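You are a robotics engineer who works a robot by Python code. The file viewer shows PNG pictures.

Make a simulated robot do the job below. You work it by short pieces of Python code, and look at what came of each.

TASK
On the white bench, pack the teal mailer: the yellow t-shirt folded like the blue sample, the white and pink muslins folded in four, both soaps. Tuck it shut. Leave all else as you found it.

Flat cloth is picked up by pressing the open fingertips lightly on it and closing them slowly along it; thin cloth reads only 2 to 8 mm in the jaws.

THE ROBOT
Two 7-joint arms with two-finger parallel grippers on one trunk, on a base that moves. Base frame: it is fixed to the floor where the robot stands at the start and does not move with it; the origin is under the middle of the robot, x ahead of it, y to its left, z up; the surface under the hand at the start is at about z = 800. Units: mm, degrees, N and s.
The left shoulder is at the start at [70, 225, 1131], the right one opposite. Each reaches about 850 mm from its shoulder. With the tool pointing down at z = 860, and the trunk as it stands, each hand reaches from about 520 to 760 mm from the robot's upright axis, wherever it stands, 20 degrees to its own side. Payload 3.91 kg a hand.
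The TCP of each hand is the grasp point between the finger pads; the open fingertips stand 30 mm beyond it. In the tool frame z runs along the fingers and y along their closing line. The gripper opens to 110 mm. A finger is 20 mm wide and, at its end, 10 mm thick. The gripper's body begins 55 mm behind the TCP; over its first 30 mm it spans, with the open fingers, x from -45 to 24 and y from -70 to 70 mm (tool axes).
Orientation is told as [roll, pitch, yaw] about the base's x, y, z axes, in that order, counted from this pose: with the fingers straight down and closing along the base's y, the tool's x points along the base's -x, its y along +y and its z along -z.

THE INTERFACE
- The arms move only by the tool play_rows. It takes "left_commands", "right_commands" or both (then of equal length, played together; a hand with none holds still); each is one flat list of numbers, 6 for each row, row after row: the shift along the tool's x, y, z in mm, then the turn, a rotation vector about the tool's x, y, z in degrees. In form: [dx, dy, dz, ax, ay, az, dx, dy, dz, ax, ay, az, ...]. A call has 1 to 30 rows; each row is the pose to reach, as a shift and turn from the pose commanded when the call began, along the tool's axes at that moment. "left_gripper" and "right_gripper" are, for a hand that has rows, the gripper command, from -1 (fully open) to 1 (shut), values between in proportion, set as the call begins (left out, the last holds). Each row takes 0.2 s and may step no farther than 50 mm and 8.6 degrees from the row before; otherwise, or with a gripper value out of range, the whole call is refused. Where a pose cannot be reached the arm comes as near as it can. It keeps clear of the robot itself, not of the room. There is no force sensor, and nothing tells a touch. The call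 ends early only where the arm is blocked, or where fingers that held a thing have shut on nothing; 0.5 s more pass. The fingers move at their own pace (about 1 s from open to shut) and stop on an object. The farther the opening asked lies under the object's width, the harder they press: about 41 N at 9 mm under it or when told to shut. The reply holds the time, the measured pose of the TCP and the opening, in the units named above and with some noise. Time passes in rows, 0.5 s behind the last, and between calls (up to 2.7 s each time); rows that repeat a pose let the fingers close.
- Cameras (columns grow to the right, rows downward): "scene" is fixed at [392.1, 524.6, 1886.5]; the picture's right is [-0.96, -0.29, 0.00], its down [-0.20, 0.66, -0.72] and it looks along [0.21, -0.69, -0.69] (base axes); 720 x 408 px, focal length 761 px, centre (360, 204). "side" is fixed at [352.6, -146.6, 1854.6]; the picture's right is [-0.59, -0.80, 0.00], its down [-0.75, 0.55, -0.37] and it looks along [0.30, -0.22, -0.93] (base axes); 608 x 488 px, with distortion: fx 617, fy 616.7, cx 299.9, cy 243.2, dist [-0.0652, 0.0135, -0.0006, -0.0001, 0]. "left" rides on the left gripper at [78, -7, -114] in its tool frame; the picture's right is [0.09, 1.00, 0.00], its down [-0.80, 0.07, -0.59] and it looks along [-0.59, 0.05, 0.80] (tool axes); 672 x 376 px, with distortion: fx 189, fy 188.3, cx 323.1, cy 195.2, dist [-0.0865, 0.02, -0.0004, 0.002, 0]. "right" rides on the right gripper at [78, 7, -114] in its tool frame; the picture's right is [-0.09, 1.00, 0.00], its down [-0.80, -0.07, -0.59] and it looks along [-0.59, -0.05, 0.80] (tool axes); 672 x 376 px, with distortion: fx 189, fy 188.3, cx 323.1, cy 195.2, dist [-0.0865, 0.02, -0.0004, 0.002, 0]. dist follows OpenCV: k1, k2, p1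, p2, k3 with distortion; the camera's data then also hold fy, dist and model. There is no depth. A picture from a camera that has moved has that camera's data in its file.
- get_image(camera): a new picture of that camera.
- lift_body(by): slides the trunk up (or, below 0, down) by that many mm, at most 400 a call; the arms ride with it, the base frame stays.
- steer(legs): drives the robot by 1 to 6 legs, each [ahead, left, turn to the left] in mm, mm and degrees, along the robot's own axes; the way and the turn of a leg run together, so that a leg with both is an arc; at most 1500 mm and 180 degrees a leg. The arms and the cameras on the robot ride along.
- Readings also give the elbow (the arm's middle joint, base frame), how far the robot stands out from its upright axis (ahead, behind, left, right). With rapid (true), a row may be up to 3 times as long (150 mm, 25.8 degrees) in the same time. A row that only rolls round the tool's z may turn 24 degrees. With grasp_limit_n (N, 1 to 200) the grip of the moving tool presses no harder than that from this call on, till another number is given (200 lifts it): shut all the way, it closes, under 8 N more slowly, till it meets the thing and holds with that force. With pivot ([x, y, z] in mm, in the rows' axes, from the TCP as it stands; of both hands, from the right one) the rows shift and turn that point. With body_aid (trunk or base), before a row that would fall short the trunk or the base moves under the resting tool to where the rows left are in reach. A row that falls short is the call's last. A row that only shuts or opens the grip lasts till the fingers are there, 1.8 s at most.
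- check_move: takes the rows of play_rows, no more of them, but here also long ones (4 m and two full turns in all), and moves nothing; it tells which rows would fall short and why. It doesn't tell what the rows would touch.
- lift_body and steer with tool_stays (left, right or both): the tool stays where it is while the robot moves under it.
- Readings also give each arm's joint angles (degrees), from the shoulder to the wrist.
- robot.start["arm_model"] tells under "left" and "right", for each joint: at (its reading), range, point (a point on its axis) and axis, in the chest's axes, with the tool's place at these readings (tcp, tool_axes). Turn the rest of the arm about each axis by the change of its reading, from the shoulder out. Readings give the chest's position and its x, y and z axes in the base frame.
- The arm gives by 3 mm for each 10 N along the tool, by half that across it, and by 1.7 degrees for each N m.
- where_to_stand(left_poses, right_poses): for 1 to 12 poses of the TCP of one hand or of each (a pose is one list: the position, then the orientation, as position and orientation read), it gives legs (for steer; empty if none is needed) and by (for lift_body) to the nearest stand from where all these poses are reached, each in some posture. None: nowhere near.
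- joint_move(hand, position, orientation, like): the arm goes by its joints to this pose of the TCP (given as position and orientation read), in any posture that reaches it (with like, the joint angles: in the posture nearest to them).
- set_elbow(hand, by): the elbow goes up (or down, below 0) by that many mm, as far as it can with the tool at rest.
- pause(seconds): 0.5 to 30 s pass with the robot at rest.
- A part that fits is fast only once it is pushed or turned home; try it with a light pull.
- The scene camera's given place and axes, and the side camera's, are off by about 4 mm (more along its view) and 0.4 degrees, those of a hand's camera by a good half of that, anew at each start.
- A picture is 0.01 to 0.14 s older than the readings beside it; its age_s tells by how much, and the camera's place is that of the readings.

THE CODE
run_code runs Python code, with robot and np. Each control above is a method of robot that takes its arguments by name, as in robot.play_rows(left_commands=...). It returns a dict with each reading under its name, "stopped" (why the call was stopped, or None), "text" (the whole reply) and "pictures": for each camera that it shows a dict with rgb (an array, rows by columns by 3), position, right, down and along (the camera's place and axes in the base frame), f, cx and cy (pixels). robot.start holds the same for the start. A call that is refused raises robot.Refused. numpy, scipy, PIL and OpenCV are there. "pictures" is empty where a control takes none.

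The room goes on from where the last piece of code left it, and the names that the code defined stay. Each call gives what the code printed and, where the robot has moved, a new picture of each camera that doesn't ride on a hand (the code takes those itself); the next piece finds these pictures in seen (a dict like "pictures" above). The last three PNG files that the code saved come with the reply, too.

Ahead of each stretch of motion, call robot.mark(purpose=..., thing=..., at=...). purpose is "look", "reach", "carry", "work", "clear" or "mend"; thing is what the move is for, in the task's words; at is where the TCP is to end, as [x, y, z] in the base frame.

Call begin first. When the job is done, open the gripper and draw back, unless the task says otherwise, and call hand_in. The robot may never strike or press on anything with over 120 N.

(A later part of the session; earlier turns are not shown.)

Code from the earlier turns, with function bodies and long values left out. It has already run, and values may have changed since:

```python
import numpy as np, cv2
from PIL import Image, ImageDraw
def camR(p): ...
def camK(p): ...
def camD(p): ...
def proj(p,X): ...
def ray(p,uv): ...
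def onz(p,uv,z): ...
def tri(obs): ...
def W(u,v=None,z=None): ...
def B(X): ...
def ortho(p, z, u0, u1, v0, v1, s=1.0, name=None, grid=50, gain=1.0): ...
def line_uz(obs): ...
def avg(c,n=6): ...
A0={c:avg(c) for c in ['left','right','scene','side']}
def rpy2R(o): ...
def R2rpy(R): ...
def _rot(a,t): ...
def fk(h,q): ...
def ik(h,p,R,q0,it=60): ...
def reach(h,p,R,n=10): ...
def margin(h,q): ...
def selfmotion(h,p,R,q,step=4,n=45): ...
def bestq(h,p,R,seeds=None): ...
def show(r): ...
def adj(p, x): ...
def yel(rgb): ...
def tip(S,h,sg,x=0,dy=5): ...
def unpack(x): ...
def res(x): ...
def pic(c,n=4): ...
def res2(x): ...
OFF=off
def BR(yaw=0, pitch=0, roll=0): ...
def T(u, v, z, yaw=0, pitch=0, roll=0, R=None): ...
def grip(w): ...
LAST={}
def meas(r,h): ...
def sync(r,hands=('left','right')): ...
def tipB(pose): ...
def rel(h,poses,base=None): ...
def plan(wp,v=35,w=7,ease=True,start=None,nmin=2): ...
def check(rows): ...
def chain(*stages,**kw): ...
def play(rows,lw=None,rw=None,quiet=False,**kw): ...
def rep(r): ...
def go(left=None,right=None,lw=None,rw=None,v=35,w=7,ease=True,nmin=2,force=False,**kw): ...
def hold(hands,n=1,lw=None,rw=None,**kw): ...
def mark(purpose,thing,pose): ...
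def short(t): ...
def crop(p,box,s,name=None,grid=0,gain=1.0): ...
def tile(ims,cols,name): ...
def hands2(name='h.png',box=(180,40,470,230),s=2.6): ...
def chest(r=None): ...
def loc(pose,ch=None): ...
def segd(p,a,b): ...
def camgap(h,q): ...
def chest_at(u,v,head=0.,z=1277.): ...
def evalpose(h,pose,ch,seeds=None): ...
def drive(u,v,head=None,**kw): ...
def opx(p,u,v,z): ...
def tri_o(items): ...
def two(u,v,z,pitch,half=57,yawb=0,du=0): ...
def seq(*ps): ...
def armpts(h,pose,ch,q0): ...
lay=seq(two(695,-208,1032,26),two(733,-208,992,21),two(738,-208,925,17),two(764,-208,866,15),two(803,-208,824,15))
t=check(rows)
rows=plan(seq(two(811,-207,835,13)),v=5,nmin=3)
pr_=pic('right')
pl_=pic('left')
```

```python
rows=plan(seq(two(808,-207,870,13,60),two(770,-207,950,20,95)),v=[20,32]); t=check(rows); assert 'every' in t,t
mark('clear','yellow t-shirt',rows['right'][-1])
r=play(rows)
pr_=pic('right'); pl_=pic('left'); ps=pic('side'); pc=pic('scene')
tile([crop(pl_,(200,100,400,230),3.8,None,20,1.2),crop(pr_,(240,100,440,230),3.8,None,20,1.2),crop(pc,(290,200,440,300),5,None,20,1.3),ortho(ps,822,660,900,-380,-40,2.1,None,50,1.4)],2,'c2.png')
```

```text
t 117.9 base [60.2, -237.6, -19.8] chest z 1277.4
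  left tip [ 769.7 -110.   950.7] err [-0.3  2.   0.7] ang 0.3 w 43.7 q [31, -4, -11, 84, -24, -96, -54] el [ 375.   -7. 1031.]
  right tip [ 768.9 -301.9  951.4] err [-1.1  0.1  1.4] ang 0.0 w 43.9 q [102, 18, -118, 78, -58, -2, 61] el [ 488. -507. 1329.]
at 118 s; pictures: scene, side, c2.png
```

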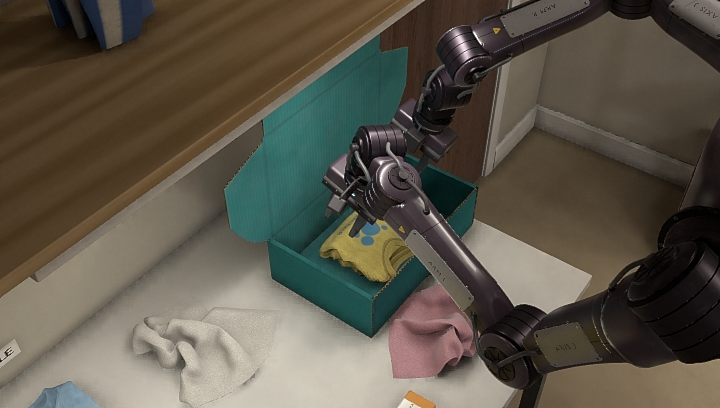

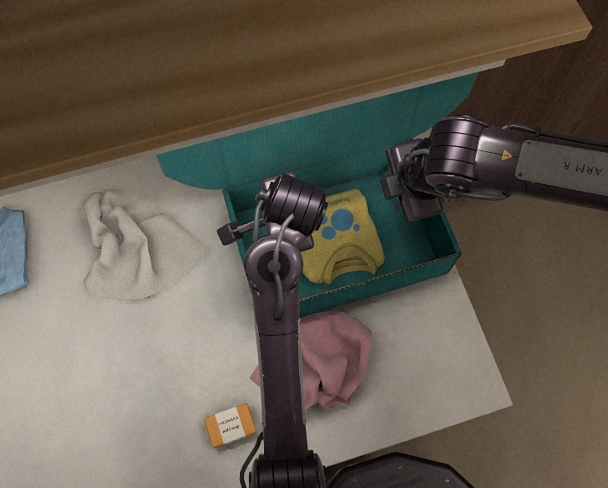

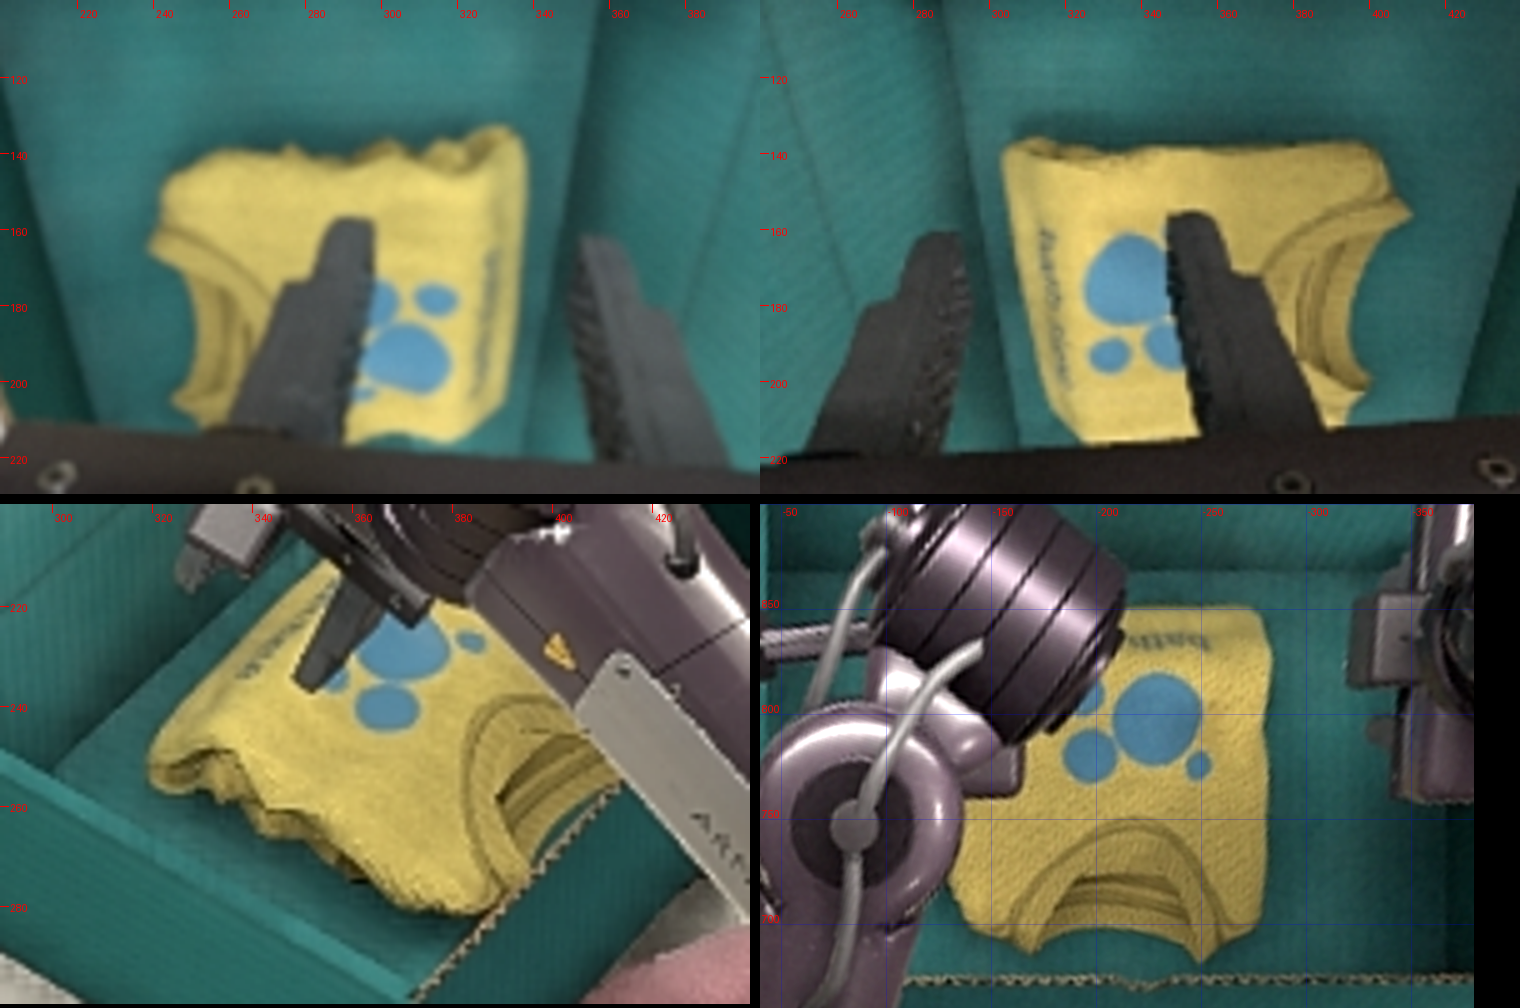

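```python
pc=pic('scene',16); pl_=pic('left',10); pr_=pic('right',10)
tile([crop(pc,(310,230,410,295),11,None,10,1.6),crop(pl_,(235,120,345,170),10,None,10,1.2),crop(pr_,(300,120,410,160),10,None,10,1.2)],1,'c2.png')
print(B(onz(pc,[[363,275],[322,256],[345,266],[335,260]],806)).round())
print(B(onz(pl_,[[276,138],[301,136]],808)).round())
```

```text
[[ 743. -138.  806.]
 [ 834. -129.  806.]
 [ 783. -135.  806.]
 [ 808. -136.  806.]]
[[ 749. -132.  808.]
 [ 787. -131.  808.]]
at 118 s; pictures: none, as the robot has not moved
```

View /workdir/runs/start0/c2.png

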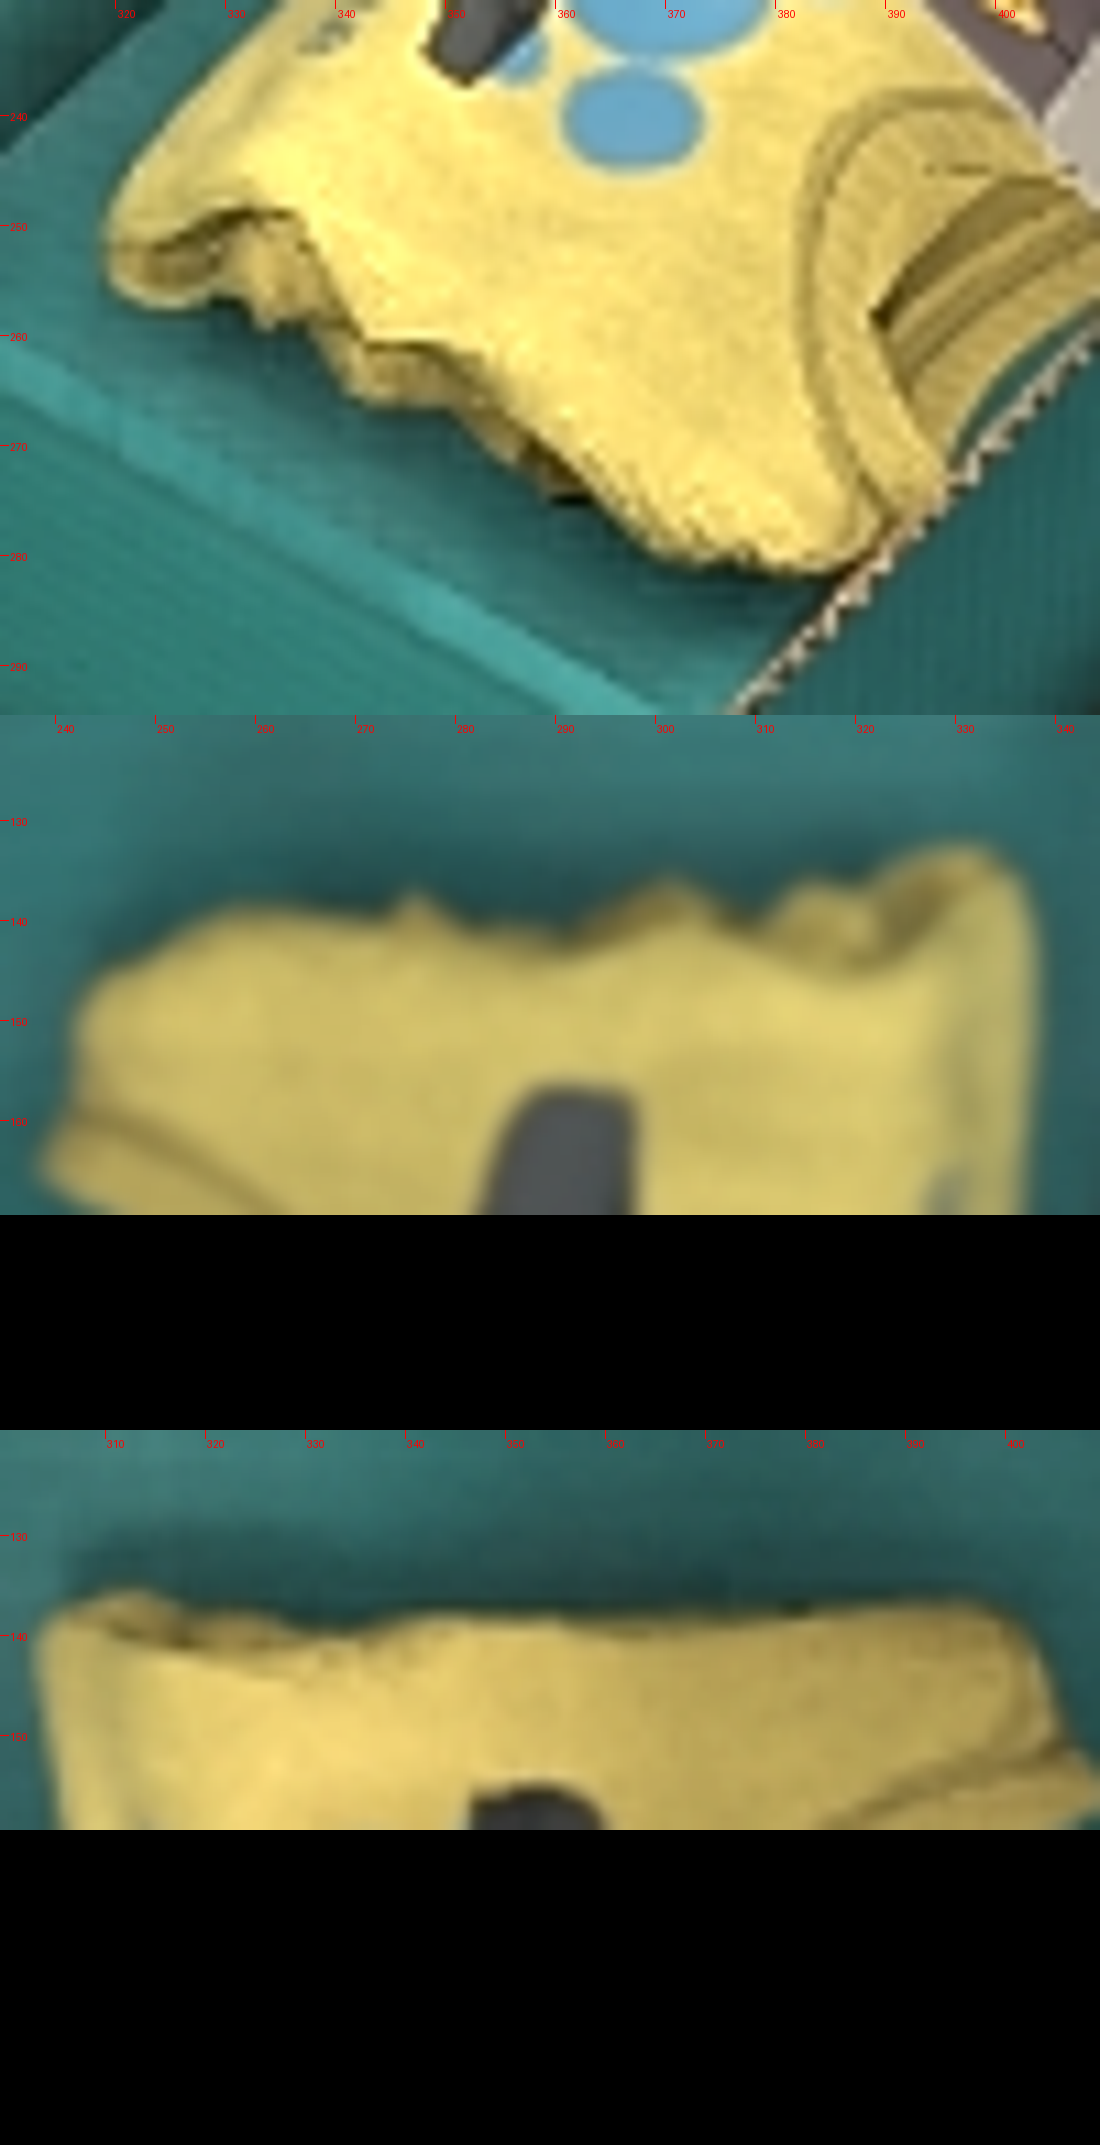

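```python
ps=pic('side',12)
tile([ortho(p,825,670,870,-310,-110,3.5,None,20,g) for p,g in ((pl_,1.1),(pr_,1.2),(ps,1.7),(pc,1.5))],2,'c3.png')
```

```text
at 118 s; pictures: c3.png
```

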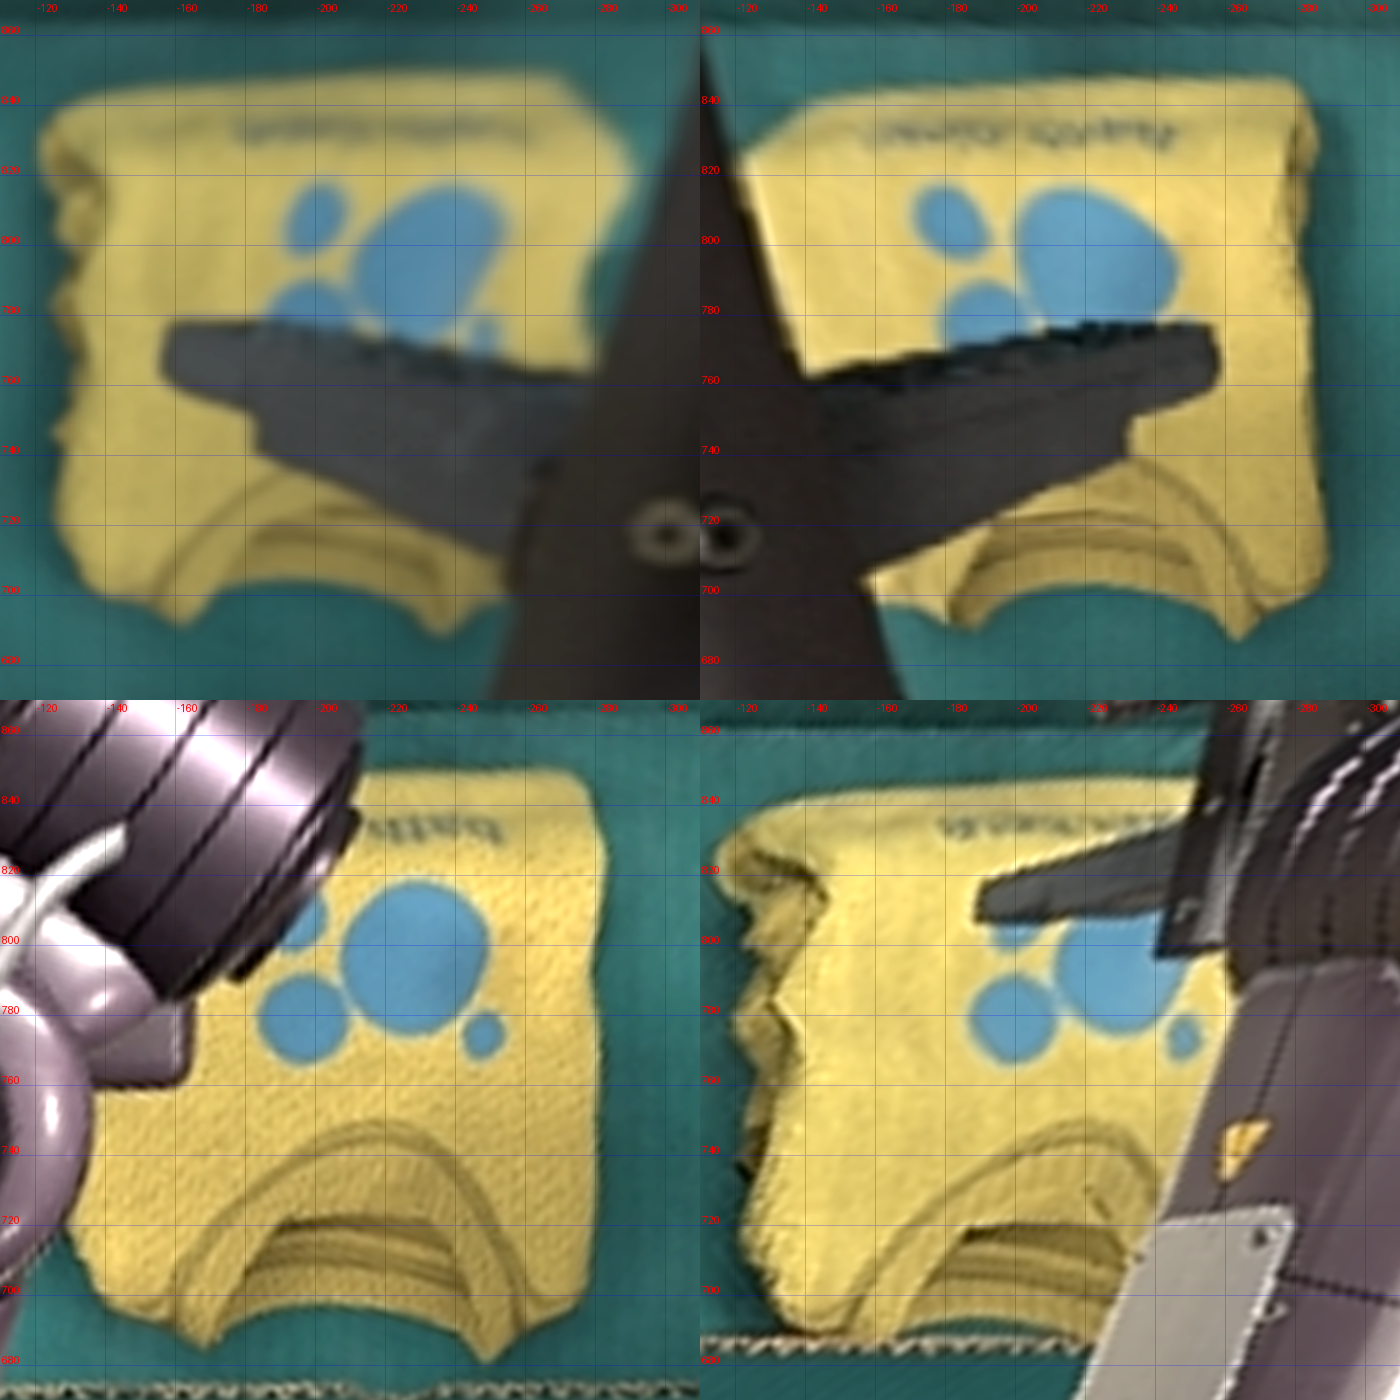

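```python
Z=825
print('neck L',tri_o([(pl_,691,-162,Z),(pr_,691,-186,Z),(ps,685,-168,Z)]))
print('neck R',tri_o([(pl_,689,-236,Z),(pr_,688,-263,Z),(ps,681,-249,Z)]))
print('shoulder R',tri_o([(pr_,703,-288,Z),(ps,699,-277,Z)]))
print('dot1',tri_o([(pl_,807,-200,Z),(pr_,806,-182,Z)]))
print('dot2',tri_o([(pl_,779,-199,Z),(pr_,778,-191,Z),(ps,779,-197,Z),(pc,779,-199,Z)]))
print('big top',tri_o([(pl_,817,-241,Z),(pr_,817,-216,Z),(ps,818,-229,Z)]))
print('text b',tri_o([(pl_,833,-263,Z),(pr_,831,-246,Z),(ps,833,-253,Z)]))
print('collar seam',tri_o([(pr_,738,-234,Z),(ps,738,-234,Z)]))
print('collar edge',tri_o([(pl_,724,-210,Z),(pr_,723,-222,Z),(ps,722,-213,Z)]))
```

```text
neck L (array([ 689.8, -171.3,  806.3]), [0.6, 0.6, 1.0])
neck R (array([ 686.7, -253.4,  803.8]), [0.4, 0.6, 0.6])
shoulder R (array([ 703.3, -281.5,  808.4]), [0.9, 0.9])
dot1 (array([ 801.9, -191.6,  837.6]), [0.5, 0.5])
dot2 (array([ 776.9, -195.4,  830.4]), [0.8, 0.5, 0.6, 0.7])
big top (array([ 810.3, -226.3,  842.1]), [0.6, 0.5, 0.9])
text b (array([ 827. , -251.3,  836.7]), [0.9, 1.4, 1.3])
collar seam (array([ 738., -234.,  825.]), [0.0, 0.0])
collar edge (array([ 724.3, -215.7,  816. ]), [0.5, 1.1, 1.3])
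at 118 s; pictures: none, as the robot has not moved
```

```python
def onv(p,uv,v):
    d=B(ray(p,uv)[0]); o=B(p['position']); return o+d*(v-o[1])/d[1]
print('lid crease left',onv(A0['scene'],(262,137.5),-46).round(),'right',onv(A0['scene'],(379,52),-370).round())
sync(LAST['r'])
st=seq(two(765,-207,870,22,58),two(768,-207,833,24,54),two(790,-207,829,25,54),two(820,-207,828,26,54),two(846,-207,829,27,54),two(838,-207,875,27,58),two(770,-207,955,24,80))
rows=plan(st,v=[32,18,10,10,10,22,32]); t=check(rows); print(len(rows['left']),short(t)); assert 'every' in t,t
mark('work','yellow t-shirt',rows['right'][-1])
r=play(rows,lw=0,rw=0)
pr_=pic('right'); pl_=pic('left'); ps=pic('side',8); pc=pic('scene',8)
tile([ortho(p,825,660,890,-320,-100,3,None,20,g) for p,g in ((pl_,1.1),(pr_,1.2),(ps,1.7),(pc,1.5))],2,'c3.png')
```

```text
lid crease left [ 886.  -46. 1120.] right [ 887. -370. 1112.]
20 every row is in reach
t 123.1 base [60.1, -237.6, -19.8] chest z 1279.7
  left tip [ 769.6 -127.5  954.7] err [-0.4 -0.5 -0.3] ang 0.5 w 0.0 q [30, -2, -16, 87, -26, -92, -48] el [ 370.    5. 1028.]
  right tip [ 771.  -286.8  953.7] err [ 1.   0.2 -1.3] ang 0.2 w 0.0 q [98, 18, -113, 79, -60, -10, 61] el [ 491. -508. 1315.]
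at 123 s; pictures: scene, side, c3.png
```

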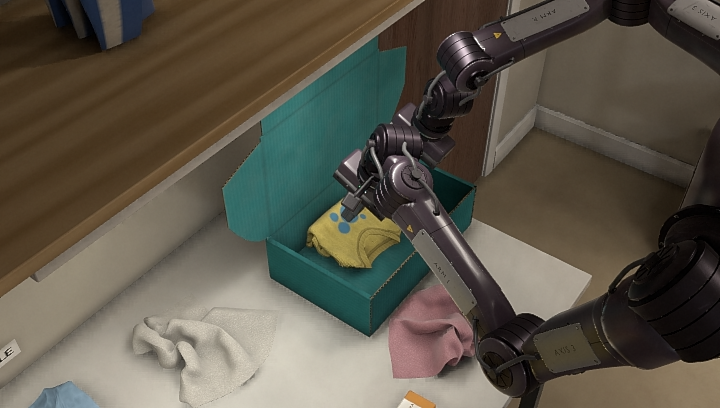

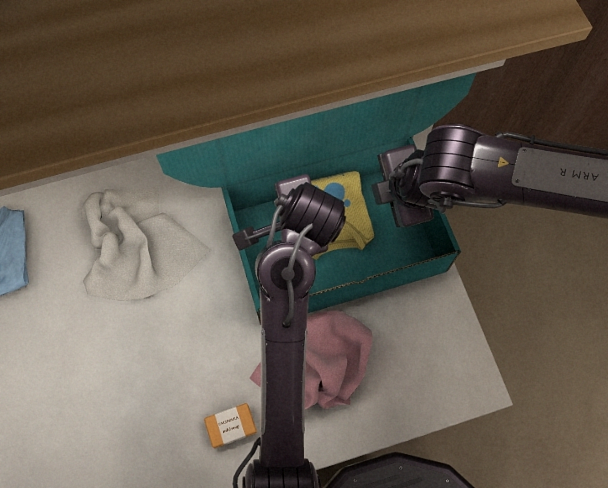

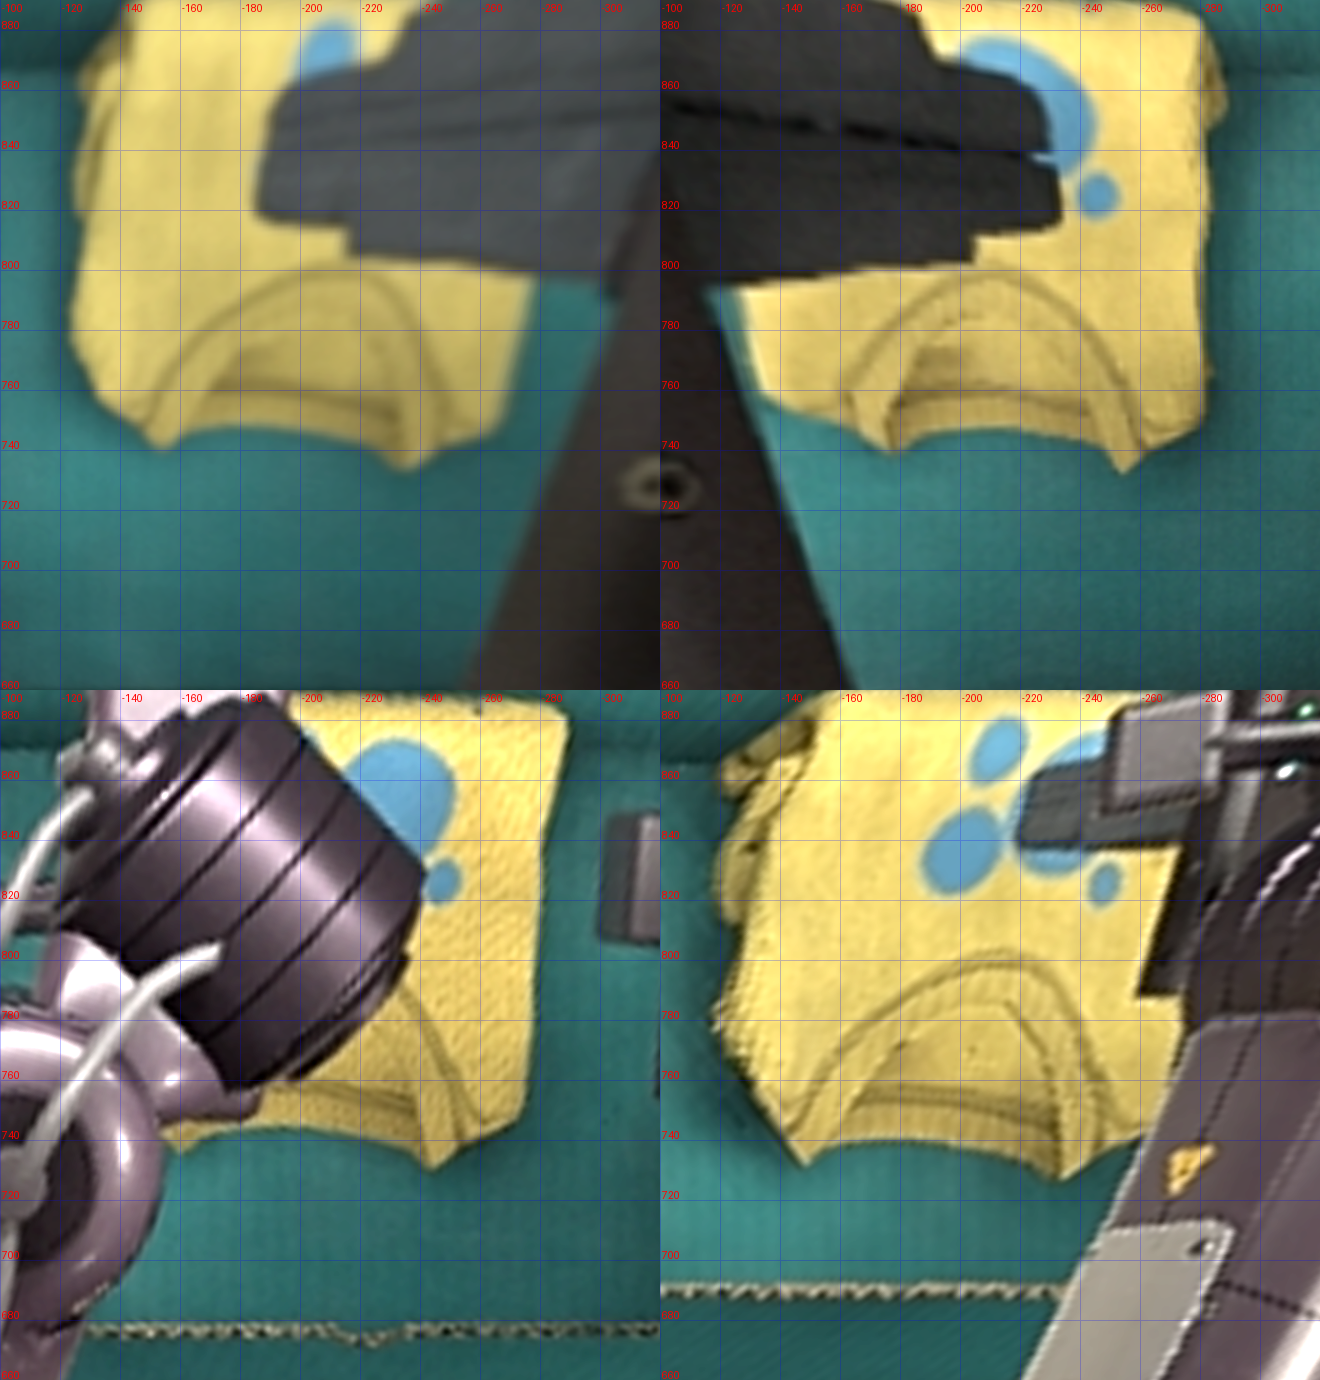

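```python
sync(LAST['r'])
st=seq(two(785,-205,870,14,58),two(794,-205,830,9,55),two(794,-205,812,8,55))
st2=seq(two(770,-205,812,6,55),two(744,-205,812,3,55))
t=check(chain(st,st2)); print(short(t)); assert 'every' in t,t
mark('mend','yellow t-shirt',st2['right'][-1])
r=play(plan(st,v=[32,22,9]))
```

```text
every row is in reach
t 125.4 base [60.1, -237.6, -19.8] chest z 1277.9
  left tip [ 794.3 -150.2  813. ] err [ 0.3 -0.2  1. ] ang 0.4 w 0.0 q [44, -8, -16, 42, -18, -78, -54] el [ 427.  -26. 1080.]
  right tip [ 796.9 -258.   812.9] err [2.9 2.  0.9] ang 0.5 w 0.0 q [76, -15, -137, 16, -53, 29, 49] el [ 479. -342. 1197.]
at 125 s; pictures: scene, side
```

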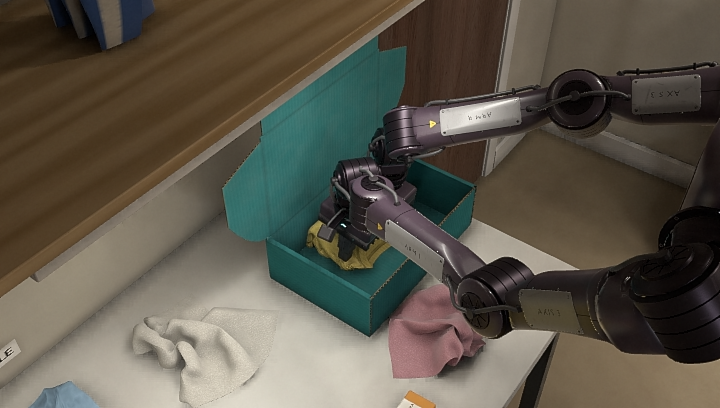

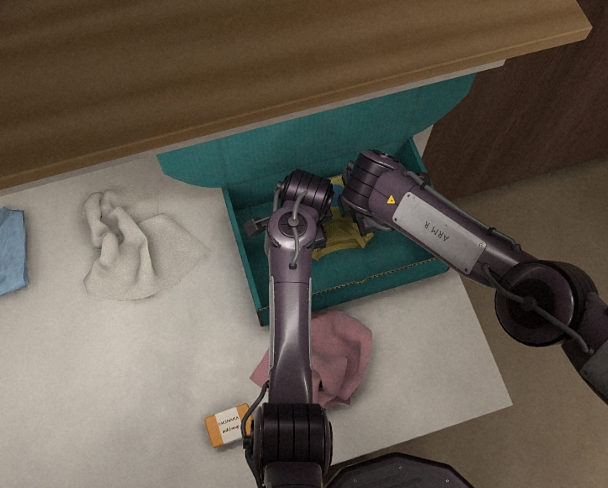

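```python
st2=seq(two(788,-205,814,7,55),two(766,-205,814,5,55),two(743,-205,814,3,55))
r=play(plan(st2,v=[6,10,10]))
pr_=pic('right'); pl_=pic('left'); pc=pic('scene',8)
tile([crop(pl_,(170,90,470,230),2.5,None,20,1.3),crop(pr_,(170,90,470,230),2.5,None,20,1.3),crop(pc,(290,200,420,300),5.5,None,10,1.5)],2,'c3.png')
```

```text
t 127.2 base [60.1, -237.6, -19.8] chest z 1277.8
  left tip [ 742.8 -150.5  814.5] err [-0.2 -0.5  0.5] ang 0.2 w 0.0 q [35, -8, -13, 56, -22, -88, -52] el [ 392.  -26. 1046.]
  right tip [ 744.7 -259.2  814.8] err [1.7 0.8 0.8] ang 0.4 w 0.0 q [84, -3, -125, 42, -58, 17, 53] el [ 499. -399. 1233.]
at 127 s; pictures: scene, side, c3.png
```

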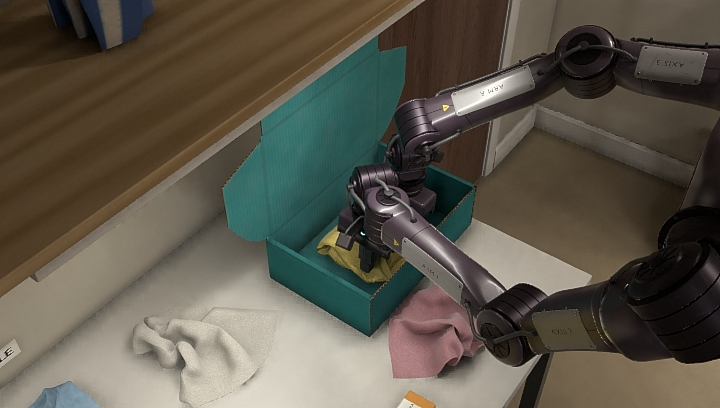

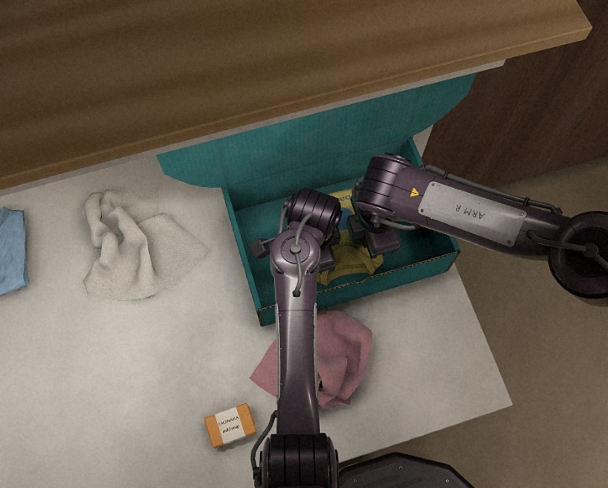

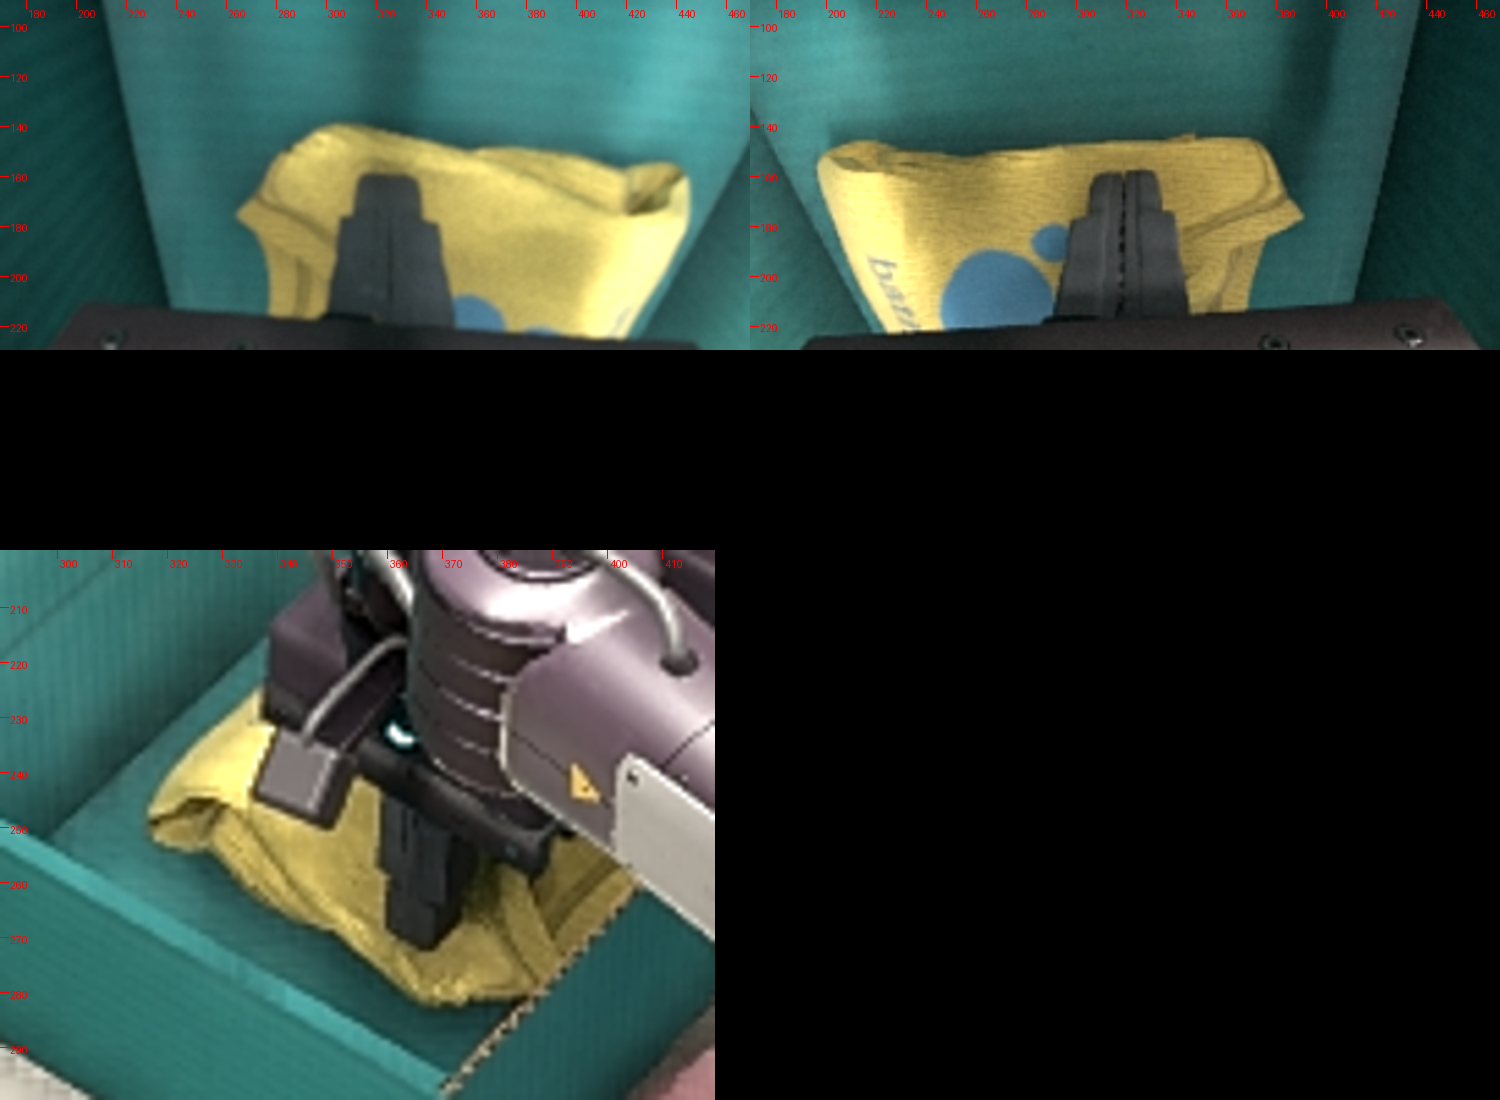

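```python
rows=plan(seq(two(746,-205,860,6,58),two(740,-200,950,18,100)),v=[20,32]); t=check(rows); assert 'every' in t,t
mark('clear','yellow t-shirt',rows['right'][-1])
r=play(rows)
pr_=pic('right'); pl_=pic('left'); ps=pic('side',8); pc=pic('scene',8)
tile([ortho(p,825,660,890,-320,-100,3,None,20,g) for p,g in ((pl_,1.1),(pr_,1.2),(ps,1.7),(pc,1.5))],2,'c3.png')
```

```text
t 129.1 base [60.1, -237.6, -19.8] chest z 1276.7
  left tip [740.1 -99.7 950.2] err [0.1 0.3 0.2] ang 0.5 w 0.0 q [27, -6, -7, 90, -29, -101, -53] el [ 356.  -15. 1019.]
  right tip [ 740.5 -300.3  950.5] err [ 0.5 -0.3  0.5] ang 0.3 w 0.0 q [103, 20, -118, 84, -60, -2, 64] el [ 485. -518. 1332.]
at 129 s; pictures: scene, side, c3.png
```

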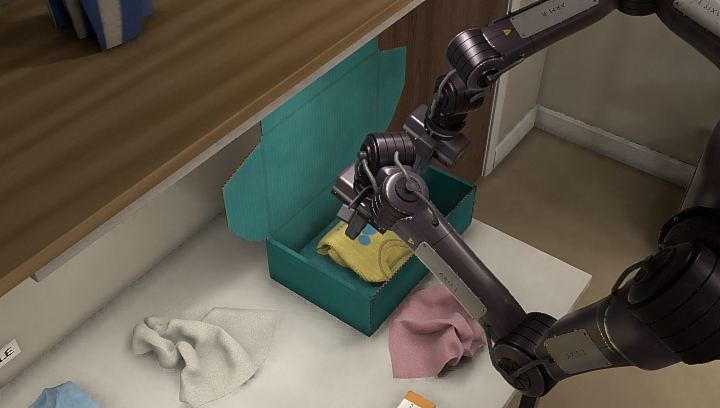

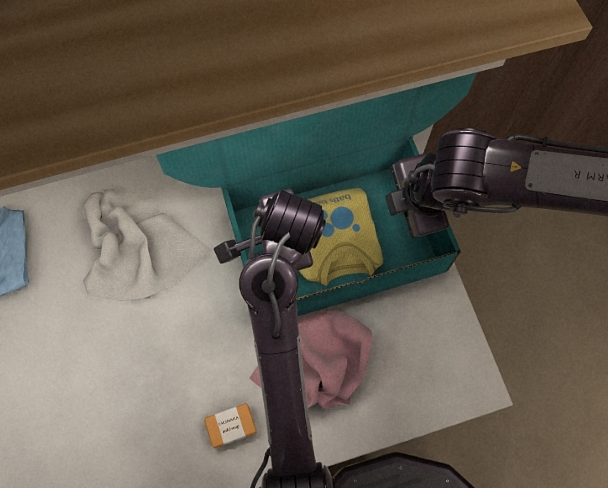

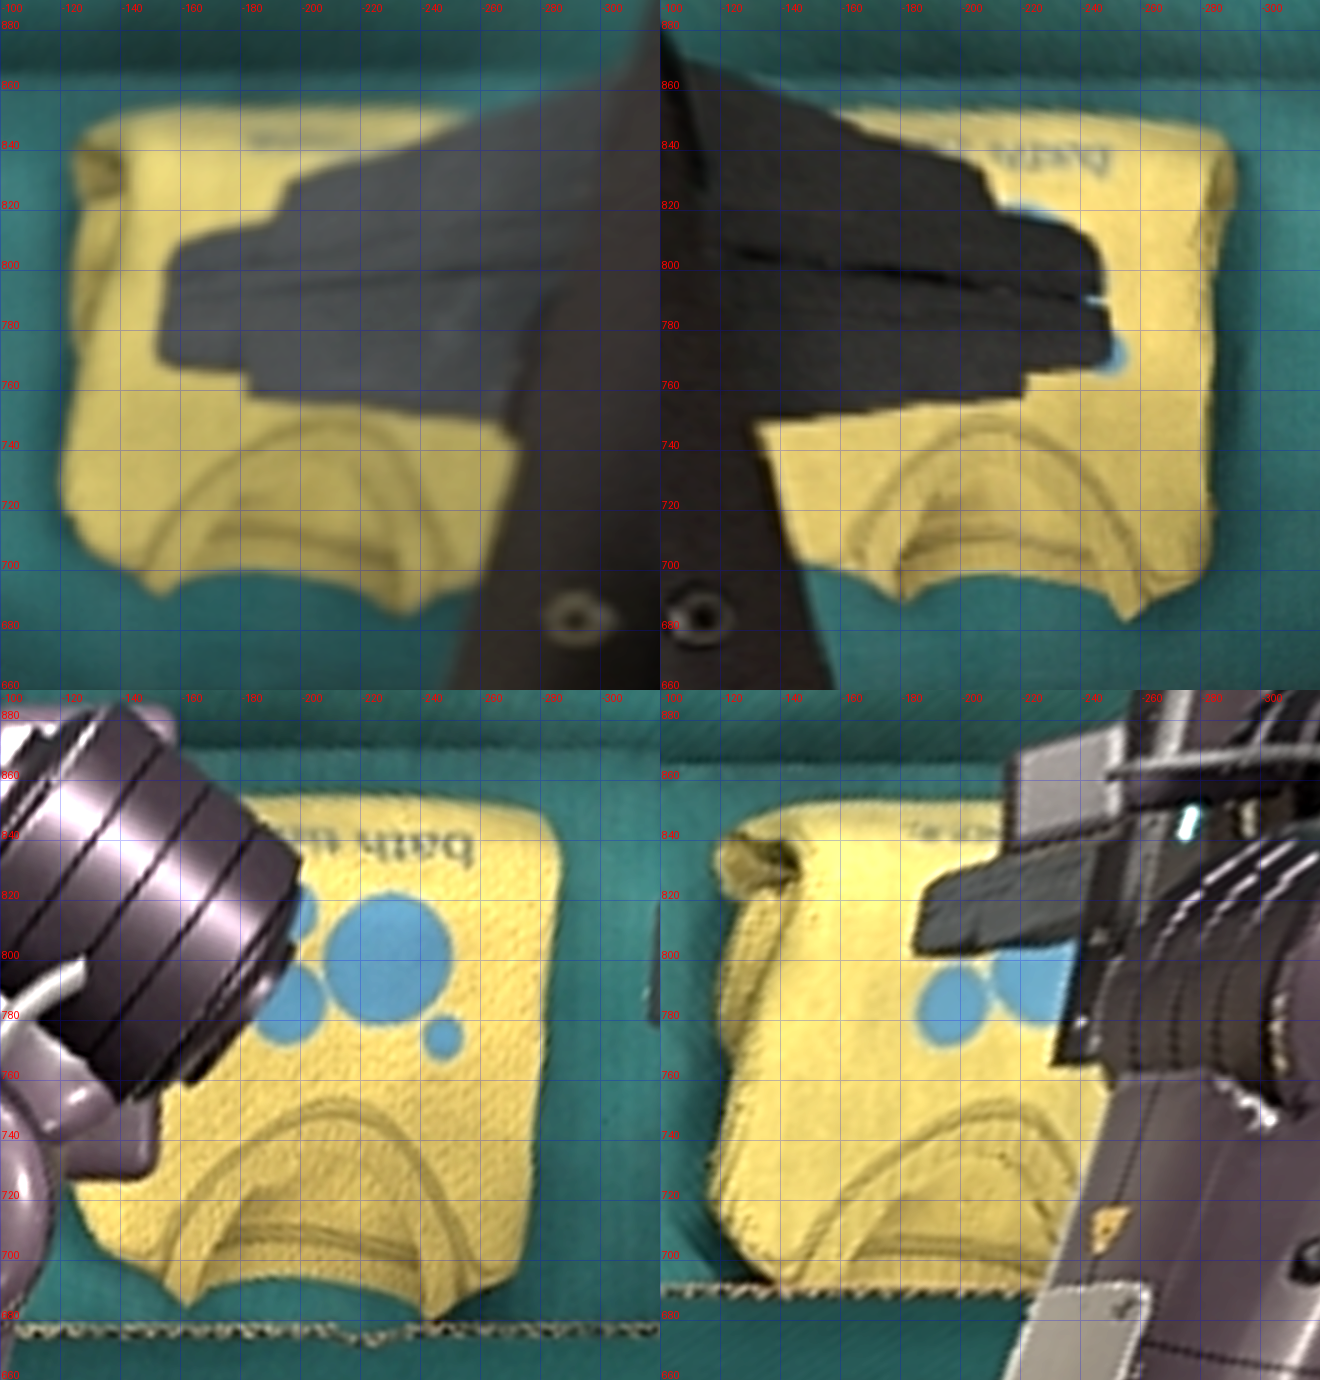

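```python
def stretch(im,lo=2,hi=99.5):
    a=np.asarray(im).astype(float); l,h=np.percentile(a,[lo,hi]); return Image.fromarray(np.clip((a-l)/(h-l)*255,0,255).astype(np.uint8))
ps=pic('side',24); pc=pic('scene',24)
tile([stretch(crop(ps,(70,175,220,310),5.5,None,10),8),stretch(crop(pc,(120,290,290,408),5,None,10),8),stretch(ortho(ps,802,740,1040,0,290,2.5,None,50),5),stretch(ortho(pc,802,740,1040,0,290,2.5,None,50),8)],2,'c3.png')
```

```text
at 129 s; pictures: c3.png
```

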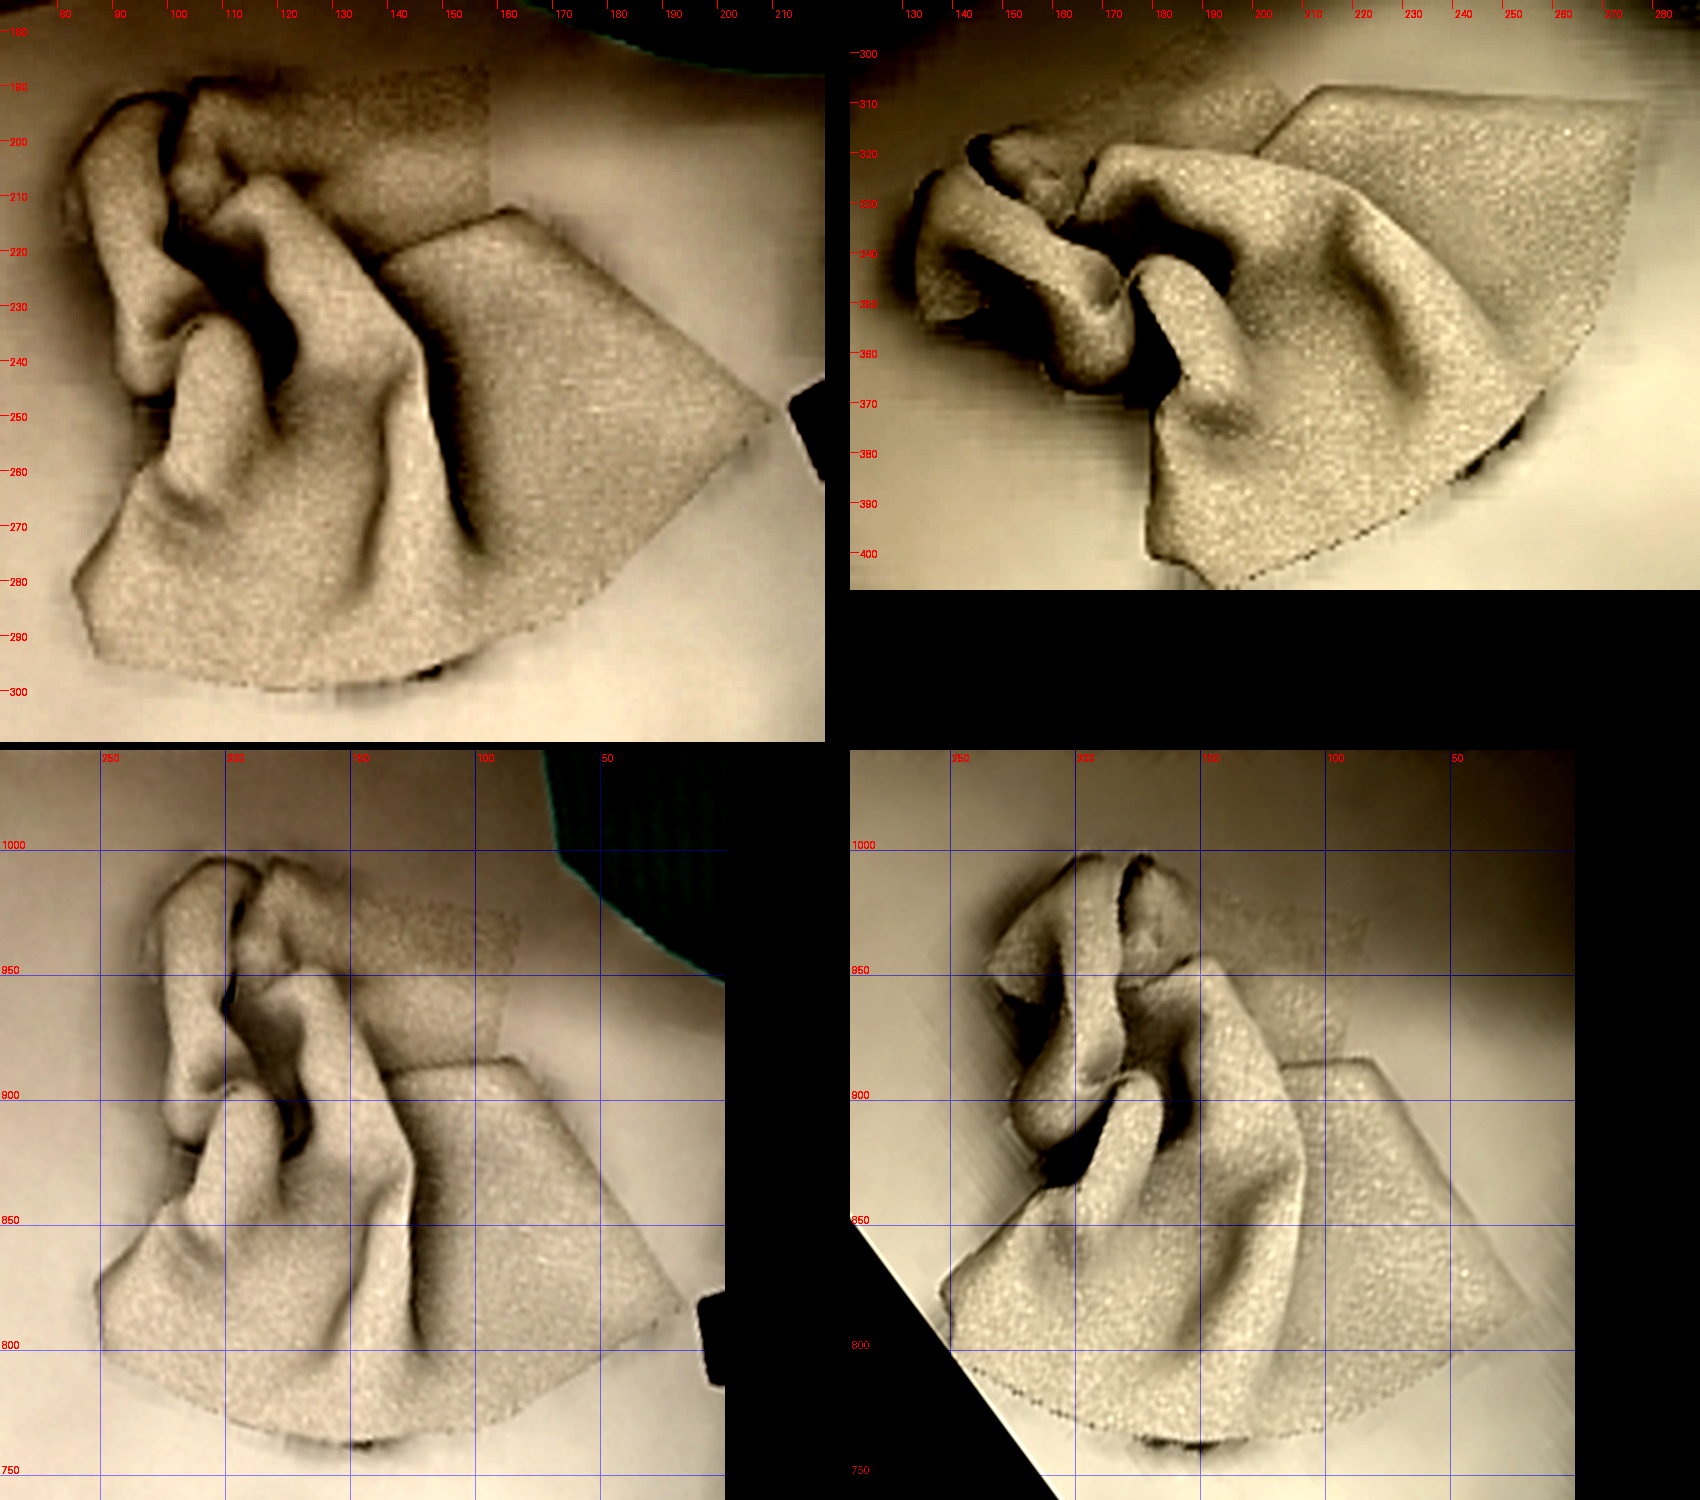

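```python
tile([crop(pc,(210,110,290,260),6,None,10,1.4),crop(ps,(140,130,260,210),6,None,10,1.6)],2,'c3.png')
print('wing low corner',B(tri([(adj(A0['scene'],OFF['scene']),(230,227.8)),(adj(A0['side'],OFF['side']),(163.7,175.3))])[0]).round())
mark('reach','white muslin',T(816,41,830,yaw=32))
r=drive(168,135,-19.5)
pr_=pic('right'); pl_=pic('left')
tile([stretch(ortho(pl_,802,740,1040,0,300,2.4,None,50),25),stretch(ortho(pr_,802,740,1040,0,300,2.4,None,50),25)],2,'c2.png')
```

```text
wing low corner [ 875.   49. 1004.]
base uv [166.4 138.1] heading -20.0
t 131.5 base [202.9, 74.6, -20.0] chest z 1276.7
  left tip [773.7 241.1 950.6] err [0. 0. 0.] ang 0.0 w 0.0 q [26, -6, -7, 90, -29, -100, -53] el [ 390.  329. 1019.]
  right tip [772.9  40.9 950.5] err [0. 0. 0.] ang 0.0 w 0.0 q [103, 20, -118, 84, -60, -2, 64] el [ 518. -174. 1332.]
at 132 s; pictures: scene, side, c3.png, c2.png
```

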